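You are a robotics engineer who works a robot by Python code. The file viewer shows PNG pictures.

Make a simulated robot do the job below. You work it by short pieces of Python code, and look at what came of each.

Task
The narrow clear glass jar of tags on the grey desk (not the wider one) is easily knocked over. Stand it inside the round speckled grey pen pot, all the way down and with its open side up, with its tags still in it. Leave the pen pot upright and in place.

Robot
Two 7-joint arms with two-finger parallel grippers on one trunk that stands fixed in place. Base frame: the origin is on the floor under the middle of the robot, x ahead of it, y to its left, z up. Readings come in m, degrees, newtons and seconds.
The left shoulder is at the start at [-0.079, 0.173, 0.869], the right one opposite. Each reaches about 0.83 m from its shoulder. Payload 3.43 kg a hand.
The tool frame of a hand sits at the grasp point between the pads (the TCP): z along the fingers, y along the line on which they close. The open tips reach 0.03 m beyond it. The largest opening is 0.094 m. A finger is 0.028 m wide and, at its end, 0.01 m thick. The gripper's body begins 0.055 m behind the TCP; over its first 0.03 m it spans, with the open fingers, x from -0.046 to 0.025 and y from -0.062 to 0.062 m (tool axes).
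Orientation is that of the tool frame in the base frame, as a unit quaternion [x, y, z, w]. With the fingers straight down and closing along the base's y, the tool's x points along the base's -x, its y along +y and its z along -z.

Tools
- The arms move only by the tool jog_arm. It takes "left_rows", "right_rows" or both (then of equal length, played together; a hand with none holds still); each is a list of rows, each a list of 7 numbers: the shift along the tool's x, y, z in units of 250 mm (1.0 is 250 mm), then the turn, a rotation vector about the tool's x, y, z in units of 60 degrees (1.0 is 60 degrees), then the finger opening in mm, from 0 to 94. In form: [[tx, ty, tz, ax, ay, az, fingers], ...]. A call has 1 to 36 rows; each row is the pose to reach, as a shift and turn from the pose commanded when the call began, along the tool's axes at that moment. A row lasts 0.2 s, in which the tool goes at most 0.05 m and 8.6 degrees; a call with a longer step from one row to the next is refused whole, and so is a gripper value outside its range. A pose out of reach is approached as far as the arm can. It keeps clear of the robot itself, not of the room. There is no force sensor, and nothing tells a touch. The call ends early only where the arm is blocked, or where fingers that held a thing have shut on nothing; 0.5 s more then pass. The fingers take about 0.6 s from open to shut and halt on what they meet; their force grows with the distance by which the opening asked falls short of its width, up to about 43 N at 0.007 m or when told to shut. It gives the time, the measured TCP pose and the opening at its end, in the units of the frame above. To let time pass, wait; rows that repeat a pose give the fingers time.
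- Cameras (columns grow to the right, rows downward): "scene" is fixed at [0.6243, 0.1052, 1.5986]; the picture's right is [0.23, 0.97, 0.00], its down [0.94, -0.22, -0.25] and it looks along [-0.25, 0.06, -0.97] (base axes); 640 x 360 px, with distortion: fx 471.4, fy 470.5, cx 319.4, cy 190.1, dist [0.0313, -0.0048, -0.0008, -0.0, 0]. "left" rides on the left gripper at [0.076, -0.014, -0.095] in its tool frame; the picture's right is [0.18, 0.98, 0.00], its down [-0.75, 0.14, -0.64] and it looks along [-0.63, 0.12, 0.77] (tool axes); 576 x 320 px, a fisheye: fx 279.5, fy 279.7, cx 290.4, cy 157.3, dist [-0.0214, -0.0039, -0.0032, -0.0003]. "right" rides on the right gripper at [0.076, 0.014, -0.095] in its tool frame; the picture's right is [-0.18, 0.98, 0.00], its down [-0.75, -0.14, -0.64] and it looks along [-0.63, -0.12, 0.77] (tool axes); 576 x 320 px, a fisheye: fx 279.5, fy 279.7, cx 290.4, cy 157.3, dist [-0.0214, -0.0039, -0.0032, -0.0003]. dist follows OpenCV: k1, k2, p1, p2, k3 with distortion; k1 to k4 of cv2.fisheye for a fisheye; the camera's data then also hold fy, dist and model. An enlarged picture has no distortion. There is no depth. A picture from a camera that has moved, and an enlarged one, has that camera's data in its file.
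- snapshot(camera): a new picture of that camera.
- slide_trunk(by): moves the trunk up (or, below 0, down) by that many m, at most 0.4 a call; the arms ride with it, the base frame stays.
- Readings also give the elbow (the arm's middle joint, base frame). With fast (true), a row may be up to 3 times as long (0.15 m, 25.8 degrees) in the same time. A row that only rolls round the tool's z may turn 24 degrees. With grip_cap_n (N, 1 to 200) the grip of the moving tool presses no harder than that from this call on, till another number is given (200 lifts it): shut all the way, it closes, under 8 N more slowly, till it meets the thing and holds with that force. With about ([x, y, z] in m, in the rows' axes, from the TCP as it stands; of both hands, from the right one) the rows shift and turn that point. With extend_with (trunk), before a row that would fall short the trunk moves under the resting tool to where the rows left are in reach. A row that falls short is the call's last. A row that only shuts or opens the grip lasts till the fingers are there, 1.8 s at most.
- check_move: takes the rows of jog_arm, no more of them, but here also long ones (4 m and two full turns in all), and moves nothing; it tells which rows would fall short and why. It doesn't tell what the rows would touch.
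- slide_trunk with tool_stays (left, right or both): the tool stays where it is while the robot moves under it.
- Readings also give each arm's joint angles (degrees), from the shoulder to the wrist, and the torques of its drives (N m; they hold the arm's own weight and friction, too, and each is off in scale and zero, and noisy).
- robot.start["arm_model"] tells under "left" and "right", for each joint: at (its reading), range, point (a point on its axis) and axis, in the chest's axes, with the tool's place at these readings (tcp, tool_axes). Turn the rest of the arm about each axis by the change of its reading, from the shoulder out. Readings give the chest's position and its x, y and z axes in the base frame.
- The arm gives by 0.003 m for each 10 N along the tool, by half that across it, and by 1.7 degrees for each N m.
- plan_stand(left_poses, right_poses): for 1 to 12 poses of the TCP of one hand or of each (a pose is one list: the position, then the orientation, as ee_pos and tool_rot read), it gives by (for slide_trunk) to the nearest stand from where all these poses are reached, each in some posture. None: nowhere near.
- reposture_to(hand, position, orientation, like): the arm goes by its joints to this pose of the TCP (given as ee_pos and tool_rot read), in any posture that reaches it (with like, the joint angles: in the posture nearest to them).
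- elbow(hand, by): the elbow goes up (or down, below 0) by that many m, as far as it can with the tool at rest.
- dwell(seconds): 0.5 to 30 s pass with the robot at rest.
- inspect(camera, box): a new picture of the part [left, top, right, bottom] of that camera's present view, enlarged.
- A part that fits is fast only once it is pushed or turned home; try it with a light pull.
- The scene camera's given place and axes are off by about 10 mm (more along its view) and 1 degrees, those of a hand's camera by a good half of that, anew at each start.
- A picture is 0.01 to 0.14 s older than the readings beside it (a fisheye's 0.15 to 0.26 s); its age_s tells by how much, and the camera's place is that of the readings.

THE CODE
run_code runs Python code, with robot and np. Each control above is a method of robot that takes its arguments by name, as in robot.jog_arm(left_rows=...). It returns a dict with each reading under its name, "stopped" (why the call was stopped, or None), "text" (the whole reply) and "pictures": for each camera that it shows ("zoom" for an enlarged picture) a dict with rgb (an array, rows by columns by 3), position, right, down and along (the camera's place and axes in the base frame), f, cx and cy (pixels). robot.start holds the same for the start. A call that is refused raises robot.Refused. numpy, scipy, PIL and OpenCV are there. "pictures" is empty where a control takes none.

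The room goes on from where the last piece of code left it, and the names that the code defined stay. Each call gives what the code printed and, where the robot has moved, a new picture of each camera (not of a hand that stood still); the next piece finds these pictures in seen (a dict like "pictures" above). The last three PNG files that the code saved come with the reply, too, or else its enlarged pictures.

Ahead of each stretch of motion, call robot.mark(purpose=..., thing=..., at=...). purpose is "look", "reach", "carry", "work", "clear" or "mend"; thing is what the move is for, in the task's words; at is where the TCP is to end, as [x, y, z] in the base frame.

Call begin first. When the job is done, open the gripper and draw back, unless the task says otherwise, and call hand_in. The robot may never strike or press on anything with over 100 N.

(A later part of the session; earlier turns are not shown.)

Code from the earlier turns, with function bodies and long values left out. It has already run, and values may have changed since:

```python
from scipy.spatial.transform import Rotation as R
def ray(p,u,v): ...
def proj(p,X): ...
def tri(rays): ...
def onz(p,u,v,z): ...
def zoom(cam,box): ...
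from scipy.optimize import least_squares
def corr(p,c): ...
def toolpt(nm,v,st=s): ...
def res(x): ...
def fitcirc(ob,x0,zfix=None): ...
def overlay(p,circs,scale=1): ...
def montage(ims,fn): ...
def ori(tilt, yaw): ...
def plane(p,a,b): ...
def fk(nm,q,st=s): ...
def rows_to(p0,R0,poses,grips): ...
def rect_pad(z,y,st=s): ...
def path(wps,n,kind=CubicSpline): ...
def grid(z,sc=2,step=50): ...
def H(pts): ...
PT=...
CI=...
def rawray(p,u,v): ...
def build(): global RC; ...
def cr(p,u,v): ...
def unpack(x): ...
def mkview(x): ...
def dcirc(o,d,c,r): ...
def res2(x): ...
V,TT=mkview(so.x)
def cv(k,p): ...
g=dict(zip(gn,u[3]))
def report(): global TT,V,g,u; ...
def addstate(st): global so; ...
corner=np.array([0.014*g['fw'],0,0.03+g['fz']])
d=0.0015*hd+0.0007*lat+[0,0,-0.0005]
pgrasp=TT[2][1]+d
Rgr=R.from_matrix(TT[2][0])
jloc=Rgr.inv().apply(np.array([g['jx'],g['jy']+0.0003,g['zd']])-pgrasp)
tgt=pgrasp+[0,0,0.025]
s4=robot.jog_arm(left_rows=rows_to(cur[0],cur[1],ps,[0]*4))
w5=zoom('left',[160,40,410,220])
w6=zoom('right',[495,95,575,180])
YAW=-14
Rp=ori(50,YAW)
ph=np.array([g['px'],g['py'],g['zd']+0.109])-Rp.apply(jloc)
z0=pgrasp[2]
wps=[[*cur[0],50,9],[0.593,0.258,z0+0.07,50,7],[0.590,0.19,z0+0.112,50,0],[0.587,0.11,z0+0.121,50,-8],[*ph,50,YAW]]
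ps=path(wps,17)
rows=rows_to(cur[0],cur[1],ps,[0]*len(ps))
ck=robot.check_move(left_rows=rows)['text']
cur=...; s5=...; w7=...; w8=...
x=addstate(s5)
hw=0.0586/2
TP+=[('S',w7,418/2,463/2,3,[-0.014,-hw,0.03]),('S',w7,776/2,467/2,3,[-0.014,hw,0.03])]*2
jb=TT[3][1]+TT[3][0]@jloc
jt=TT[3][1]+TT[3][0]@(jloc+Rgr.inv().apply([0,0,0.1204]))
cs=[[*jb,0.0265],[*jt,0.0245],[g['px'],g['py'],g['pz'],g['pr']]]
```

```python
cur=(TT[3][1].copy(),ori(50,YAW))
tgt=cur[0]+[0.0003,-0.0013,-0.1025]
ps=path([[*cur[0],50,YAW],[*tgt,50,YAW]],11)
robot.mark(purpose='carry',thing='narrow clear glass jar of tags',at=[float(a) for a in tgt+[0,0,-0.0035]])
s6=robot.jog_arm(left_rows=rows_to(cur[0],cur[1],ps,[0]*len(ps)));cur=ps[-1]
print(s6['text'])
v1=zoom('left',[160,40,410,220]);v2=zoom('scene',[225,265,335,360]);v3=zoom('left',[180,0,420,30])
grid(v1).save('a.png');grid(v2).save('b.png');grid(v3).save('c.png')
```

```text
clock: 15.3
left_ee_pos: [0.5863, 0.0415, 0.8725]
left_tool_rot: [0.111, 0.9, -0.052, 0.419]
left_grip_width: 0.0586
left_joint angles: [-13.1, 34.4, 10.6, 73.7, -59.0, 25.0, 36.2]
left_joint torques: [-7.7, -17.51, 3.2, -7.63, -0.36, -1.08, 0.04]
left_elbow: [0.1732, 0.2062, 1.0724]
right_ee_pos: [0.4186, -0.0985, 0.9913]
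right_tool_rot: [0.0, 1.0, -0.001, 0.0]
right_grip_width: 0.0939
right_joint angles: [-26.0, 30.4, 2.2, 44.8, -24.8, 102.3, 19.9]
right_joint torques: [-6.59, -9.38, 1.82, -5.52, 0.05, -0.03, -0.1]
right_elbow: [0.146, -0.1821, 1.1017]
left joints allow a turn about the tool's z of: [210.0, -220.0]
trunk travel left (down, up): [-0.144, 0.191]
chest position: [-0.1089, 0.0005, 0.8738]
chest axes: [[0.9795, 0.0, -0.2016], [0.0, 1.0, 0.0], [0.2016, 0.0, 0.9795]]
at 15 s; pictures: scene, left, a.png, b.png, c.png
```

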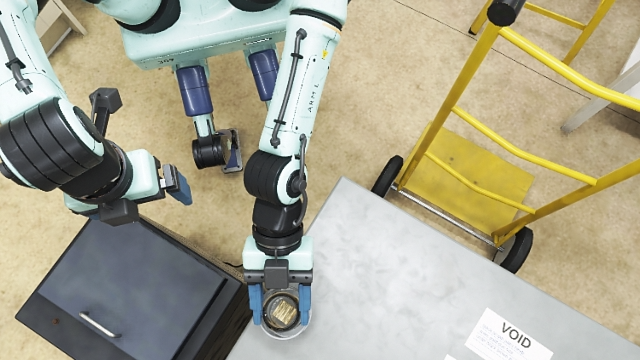

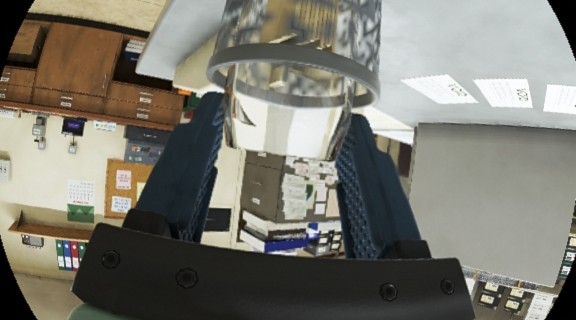

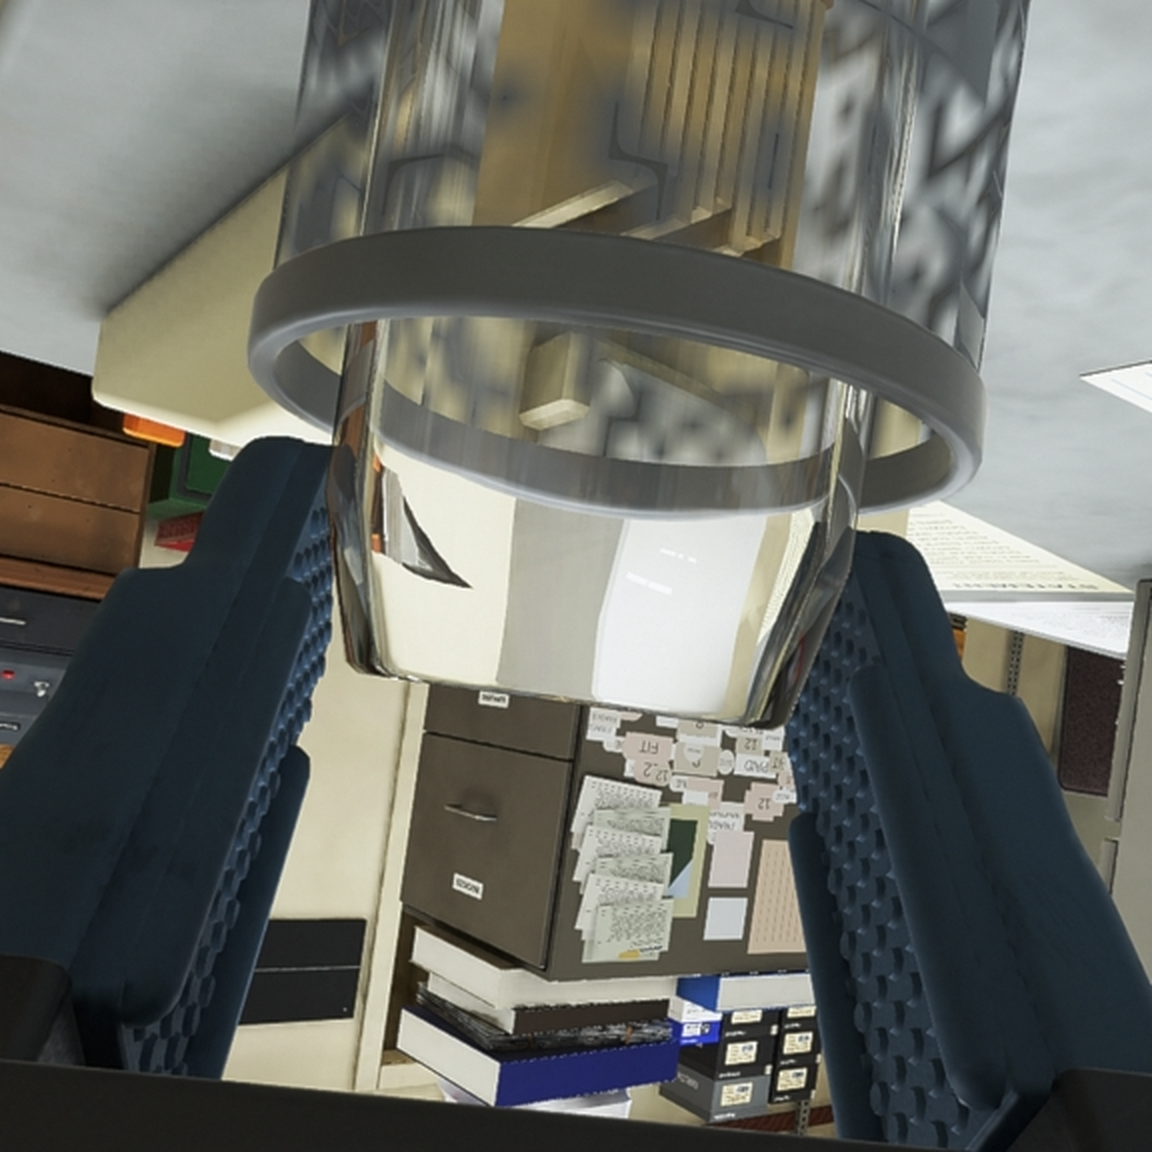

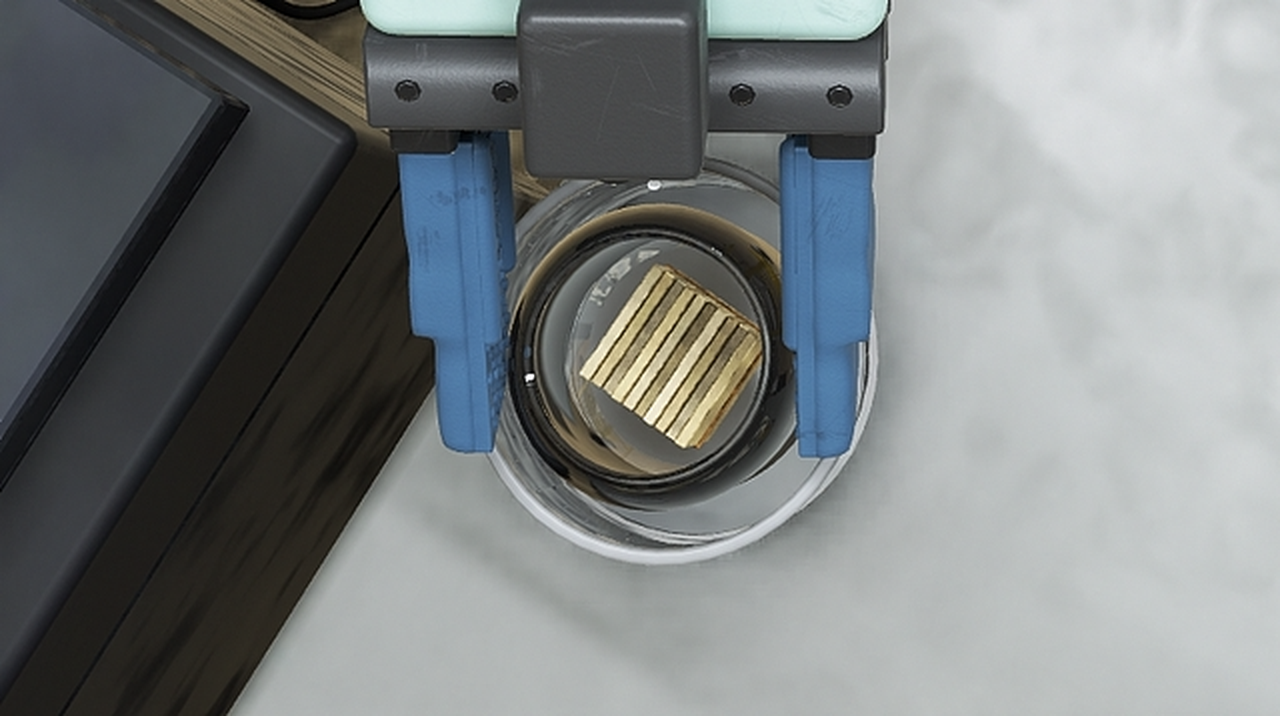

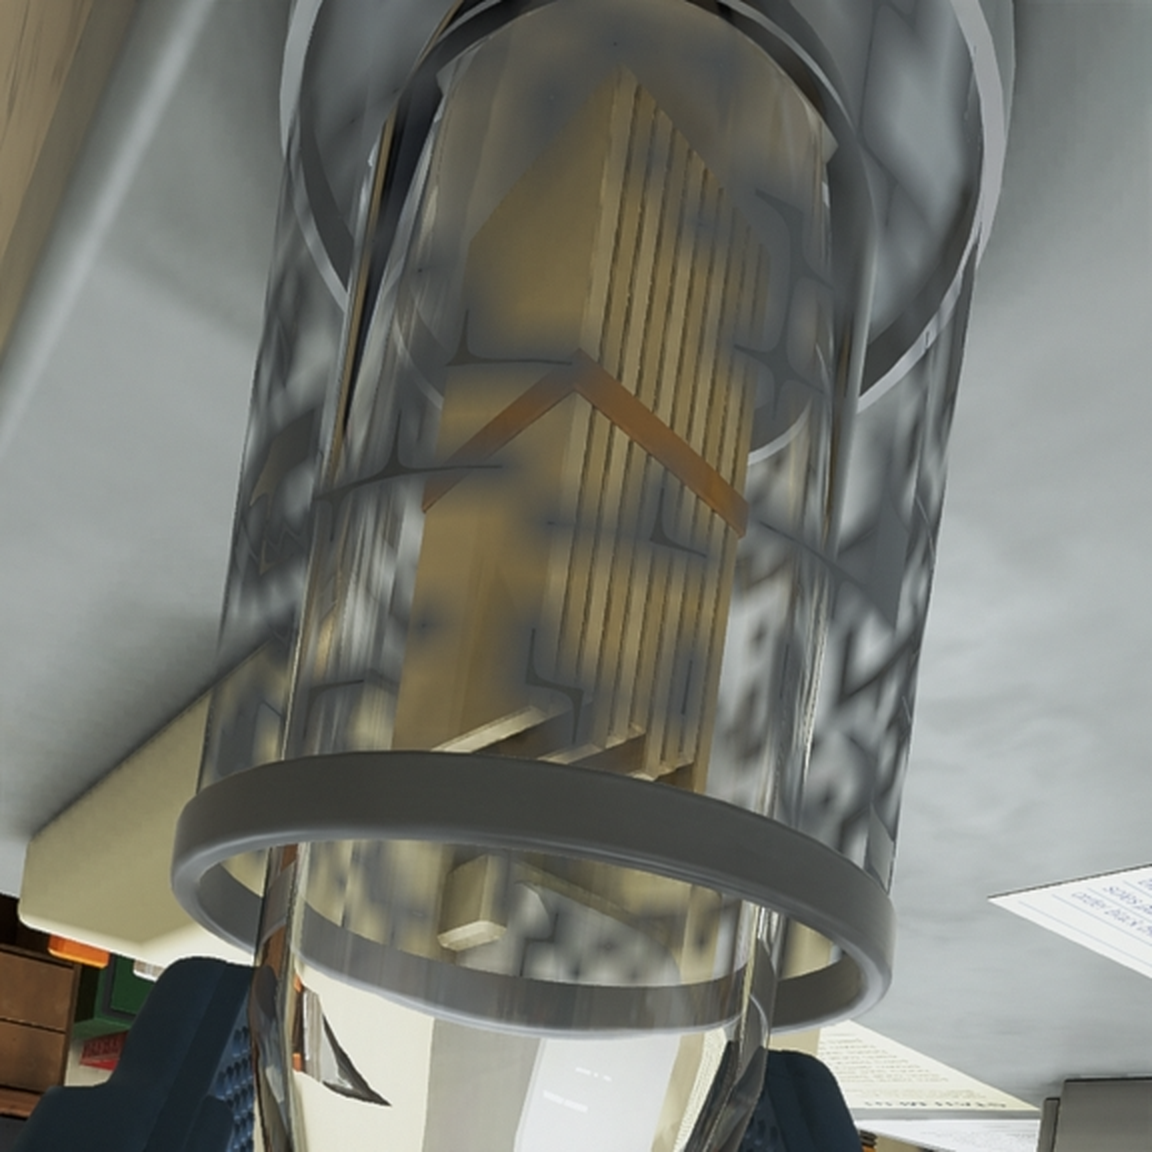

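```python
x=addstate(s6)
V,TT=mkview(x)
c1=cv(4,v1);c3=cv(4,v3)
def fitr(p,pts,r,x0):
    rs=[ray(p,*a) for a in pts]
    o=least_squares(lambda c:[dcirc(o,d,c,r) for o,d in rs],x0,x_scale=0.001,diff_step=1e-4);return o.x,np.abs(o.fun).max()
ft=fitr(c1,H([(259,358),(300,324),(450,312),(650,327),(850,378),(966,462),(900,508),(300,411)]),g['pr'],[0.598,0.038,0.838]);print('pot top',ft)
fb=fitr(c3,H([(279,110),(295,5),(310,245),(1004,130),(977,5),(945,325),(870,405)]),g['prr'],[0.598,0.038,0.75]);print('base ring',fb)
print('corner',TT[4][1]+TT[4][0]@corner,'jar base',TT[4][1]+TT[4][0]@jloc)
# true jar rim height in hand
o,dd=ray(c1,570/2,704/2);print('jar rim z',(o+dd*0.105)[2])
```

```text
pot top (array([0.5991, 0.0392, 0.8371]), np.float64(0.0005102457583748454))
base ring (array([0.5986, 0.0396, 0.749 ]), np.float64(0.0003386908011019102))
corner [0.5995 0.0382 0.8433] jar base [0.5993 0.0387 0.7473]
jar rim z 0.8683405679615441
at 15 s; pictures: none, as the robot has not moved
```

```python
tgt=cur[0]+[0,0,-0.0042]
ps=path([[*cur[0],50,YAW],[*tgt,50,YAW]],3)
robot.mark(purpose='carry',thing='narrow clear glass jar of tags',at=[float(a) for a in tgt])
s7=robot.jog_arm(left_rows=rows_to(cur[0],cur[1],ps,[0]*len(ps)));cur=ps[-1]
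print(s7['text'])
v4=zoom('left',[160,40,410,220]);grid(v4).save('a.png')
```

```text
clock: 16.1
left_ee_pos: [0.5853, 0.0403, 0.8686]
left_tool_rot: [0.11, 0.9, -0.052, 0.419]
left_grip_width: 0.0586
left_joint angles: [-13.3, 34.6, 10.1, 74.0, -59.4, 24.4, 36.8]
left_joint torques: [-6.84, -16.57, 3.0, -6.47, -0.24, -0.8, 0.1]
left_elbow: [0.1719, 0.206, 1.0712]
right_ee_pos: [0.4184, -0.0985, 0.9914]
right_tool_rot: [0.0, 1.0, -0.001, 0.0]
right_grip_width: 0.0939
right_joint angles: [-26.0, 30.4, 2.2, 44.8, -24.8, 102.3, 19.9]
right_joint torques: [-6.4, -9.38, 1.86, -5.33, 0.03, -0.06, -0.09]
right_elbow: [0.146, -0.1821, 1.1017]
left joints allow a turn about the tool's z of: [210.0, -220.0]
trunk travel left (down, up): [-0.144, 0.191]
chest position: [-0.1091, 0.0005, 0.8738]
chest axes: [[0.9795, 0.0, -0.2013], [0.0, 1.0, 0.0], [0.2013, 0.0, 0.9795]]
at 16 s; pictures: scene, left, a.png
```

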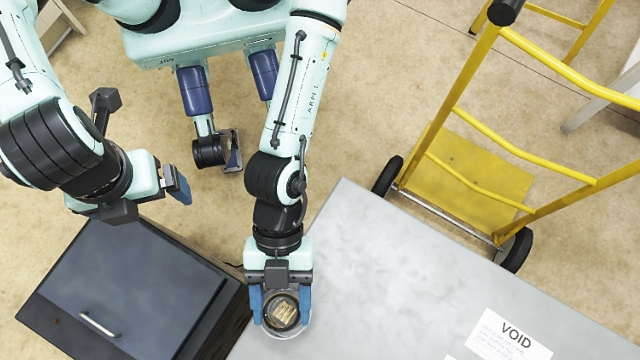

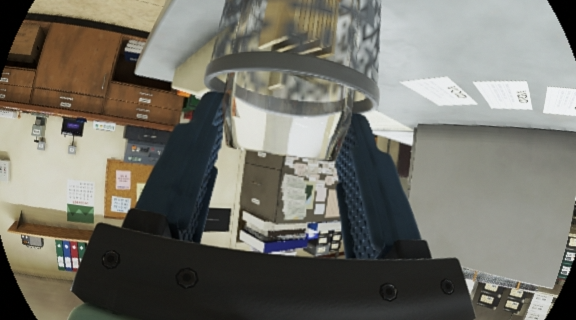

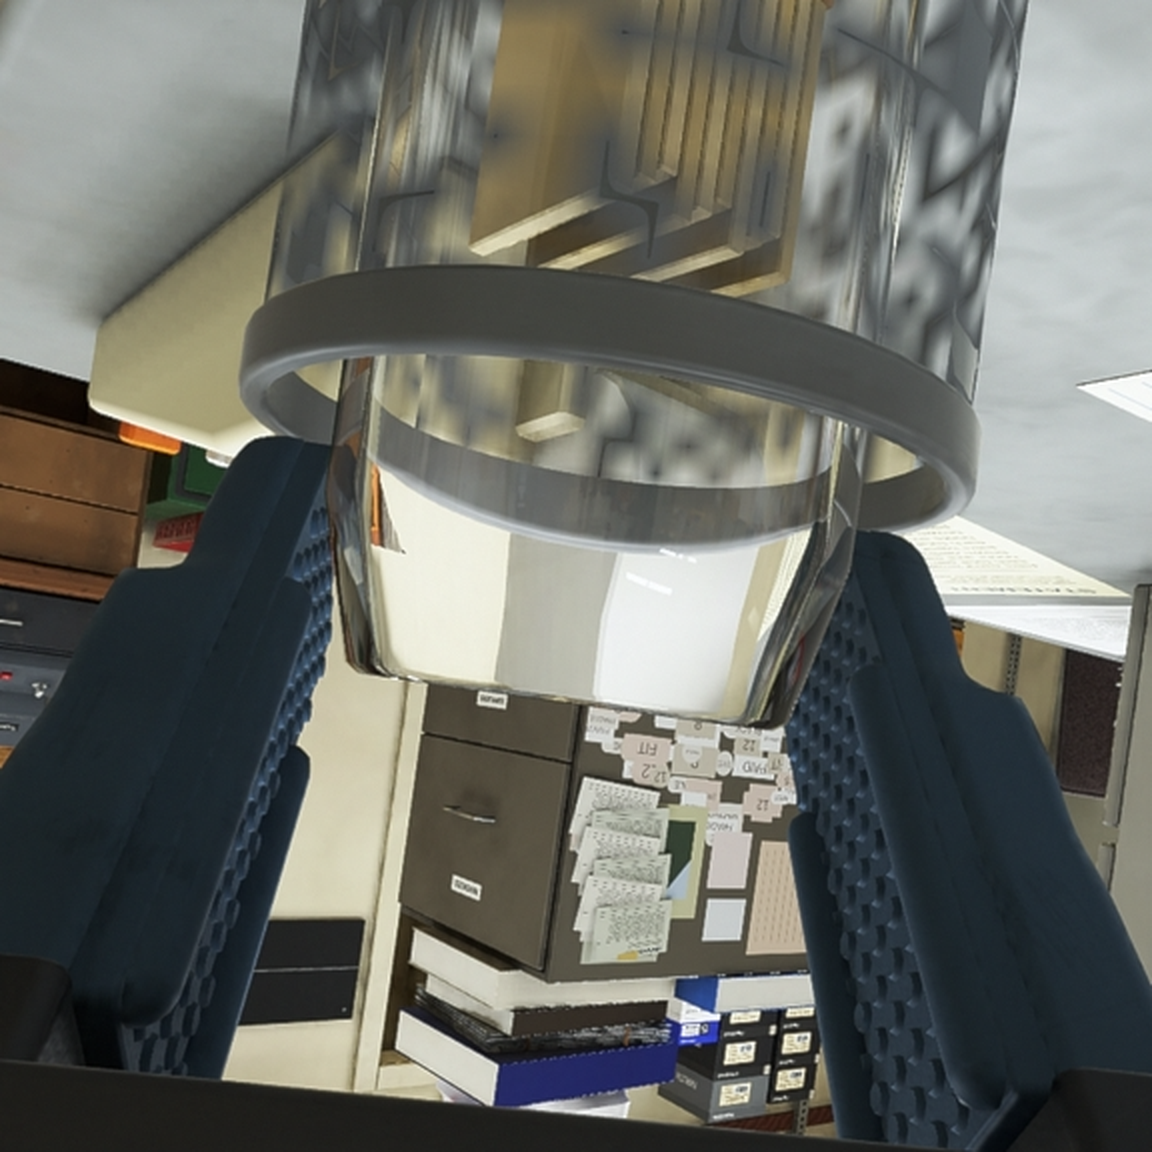

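```python
h2=np.array([np.cos(np.radians(YAW)),np.sin(np.radians(YAW)),0])
mid=cur[0]-0.02*h2+[0,0,0.035]
end=cur[0]-0.075*h2+[0,0.02,0.09]
ps=[cur,cur]+path([[*cur[0],50,YAW],[*mid,50,YAW],[*end,50,YAW]],8)
robot.mark(purpose='clear',thing='narrow clear glass jar of tags',at=[float(a) for a in end])
s8=robot.jog_arm(left_rows=rows_to(cur[0],cur[1],ps,[66,86]+[94]*8));cur=ps[-1]
print(s8['text'])
f1=zoom('scene',[250,282,320,344]);f2=zoom('left',[170,0,370,40]);f3=zoom('right',[350,105,440,205])
grid(f1).save('a.png');grid(f2).rotate(180).save('b.png');grid(f3,1).save('c.png')
```

```text
clock: 19.0
left_ee_pos: [0.514, 0.079, 0.9586]
left_tool_rot: [0.111, 0.9, -0.052, 0.419]
left_grip_width: 0.0936
left_joint angles: [-10.9, 15.7, 14.1, 87.9, -51.6, 28.9, 31.1]
left_joint torques: [-4.53, -13.14, 3.51, -6.95, -0.05, -0.63, 0.02]
left_elbow: [0.0947, 0.246, 1.132]
right_ee_pos: [0.4184, -0.0985, 0.9914]
right_tool_rot: [0.0, 1.0, -0.001, 0.0]
right_grip_width: 0.0939
right_joint angles: [-26.0, 30.4, 2.2, 44.8, -24.8, 102.3, 19.9]
right_joint torques: [-6.67, -9.53, 1.68, -5.38, 0.02, -0.02, -0.11]
right_elbow: [0.146, -0.1821, 1.1017]
left joints allow a turn about the tool's z of: [210.0, -220.0]
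trunk travel left (down, up): [-0.144, 0.191]
chest position: [-0.1091, 0.0005, 0.8738]
chest axes: [[0.9795, 0.0, -0.2014], [0.0, 1.0, 0.0], [0.2014, 0.0, 0.9795]]
at 19 s; pictures: scene, left, a.png, b.png, c.png
```

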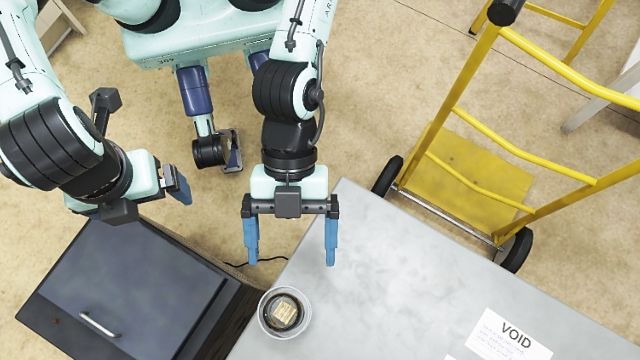

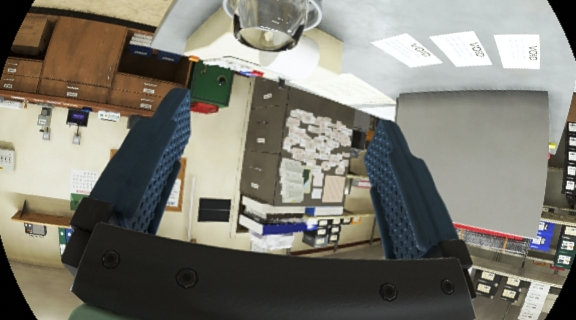

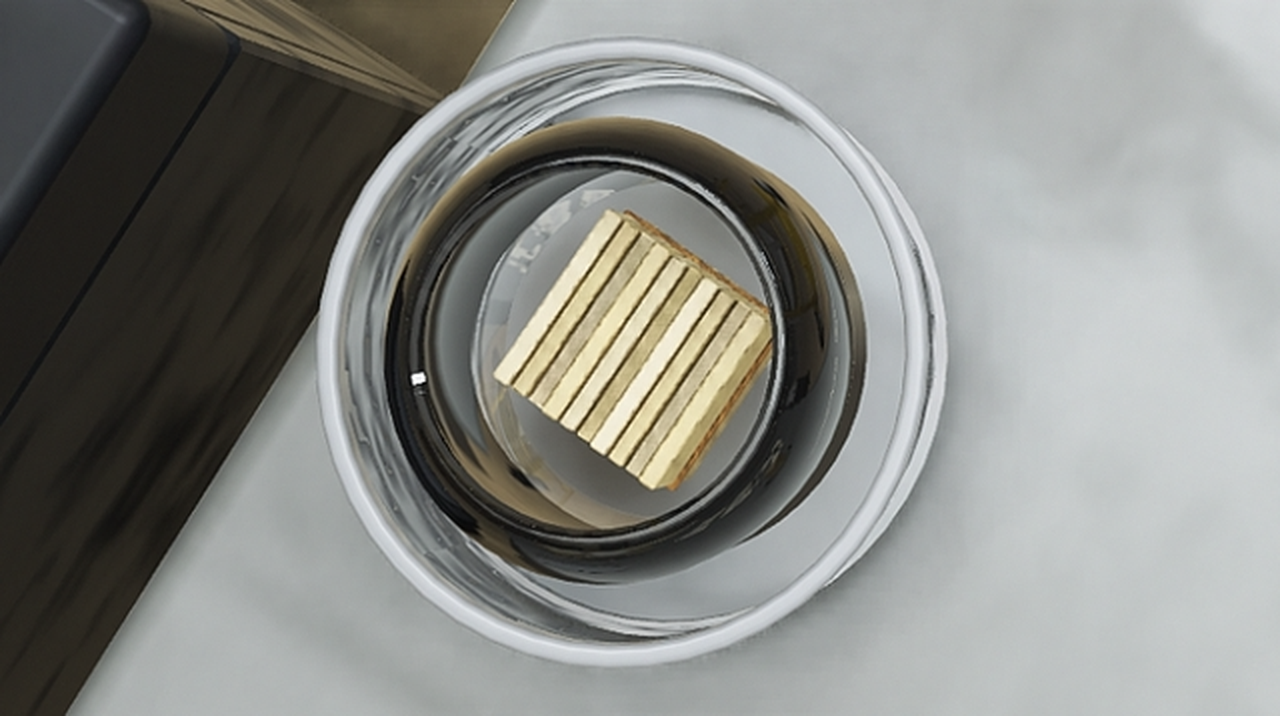

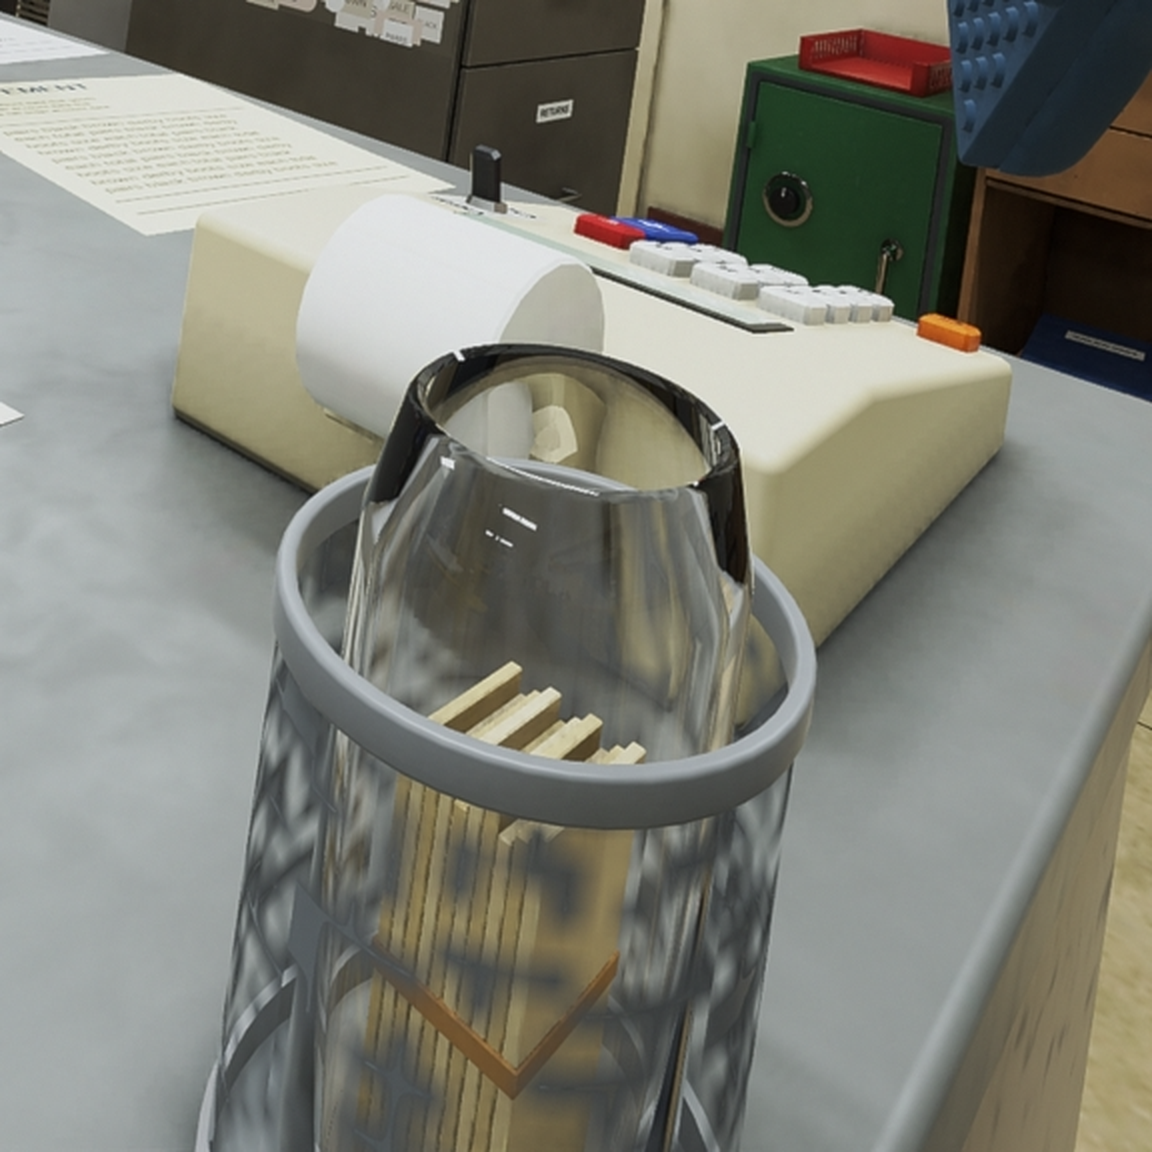

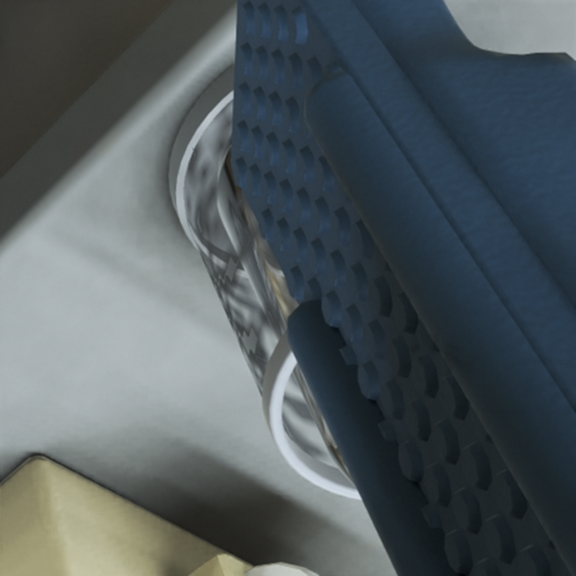

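Request:
hand_in()

```text
Handed in.
```

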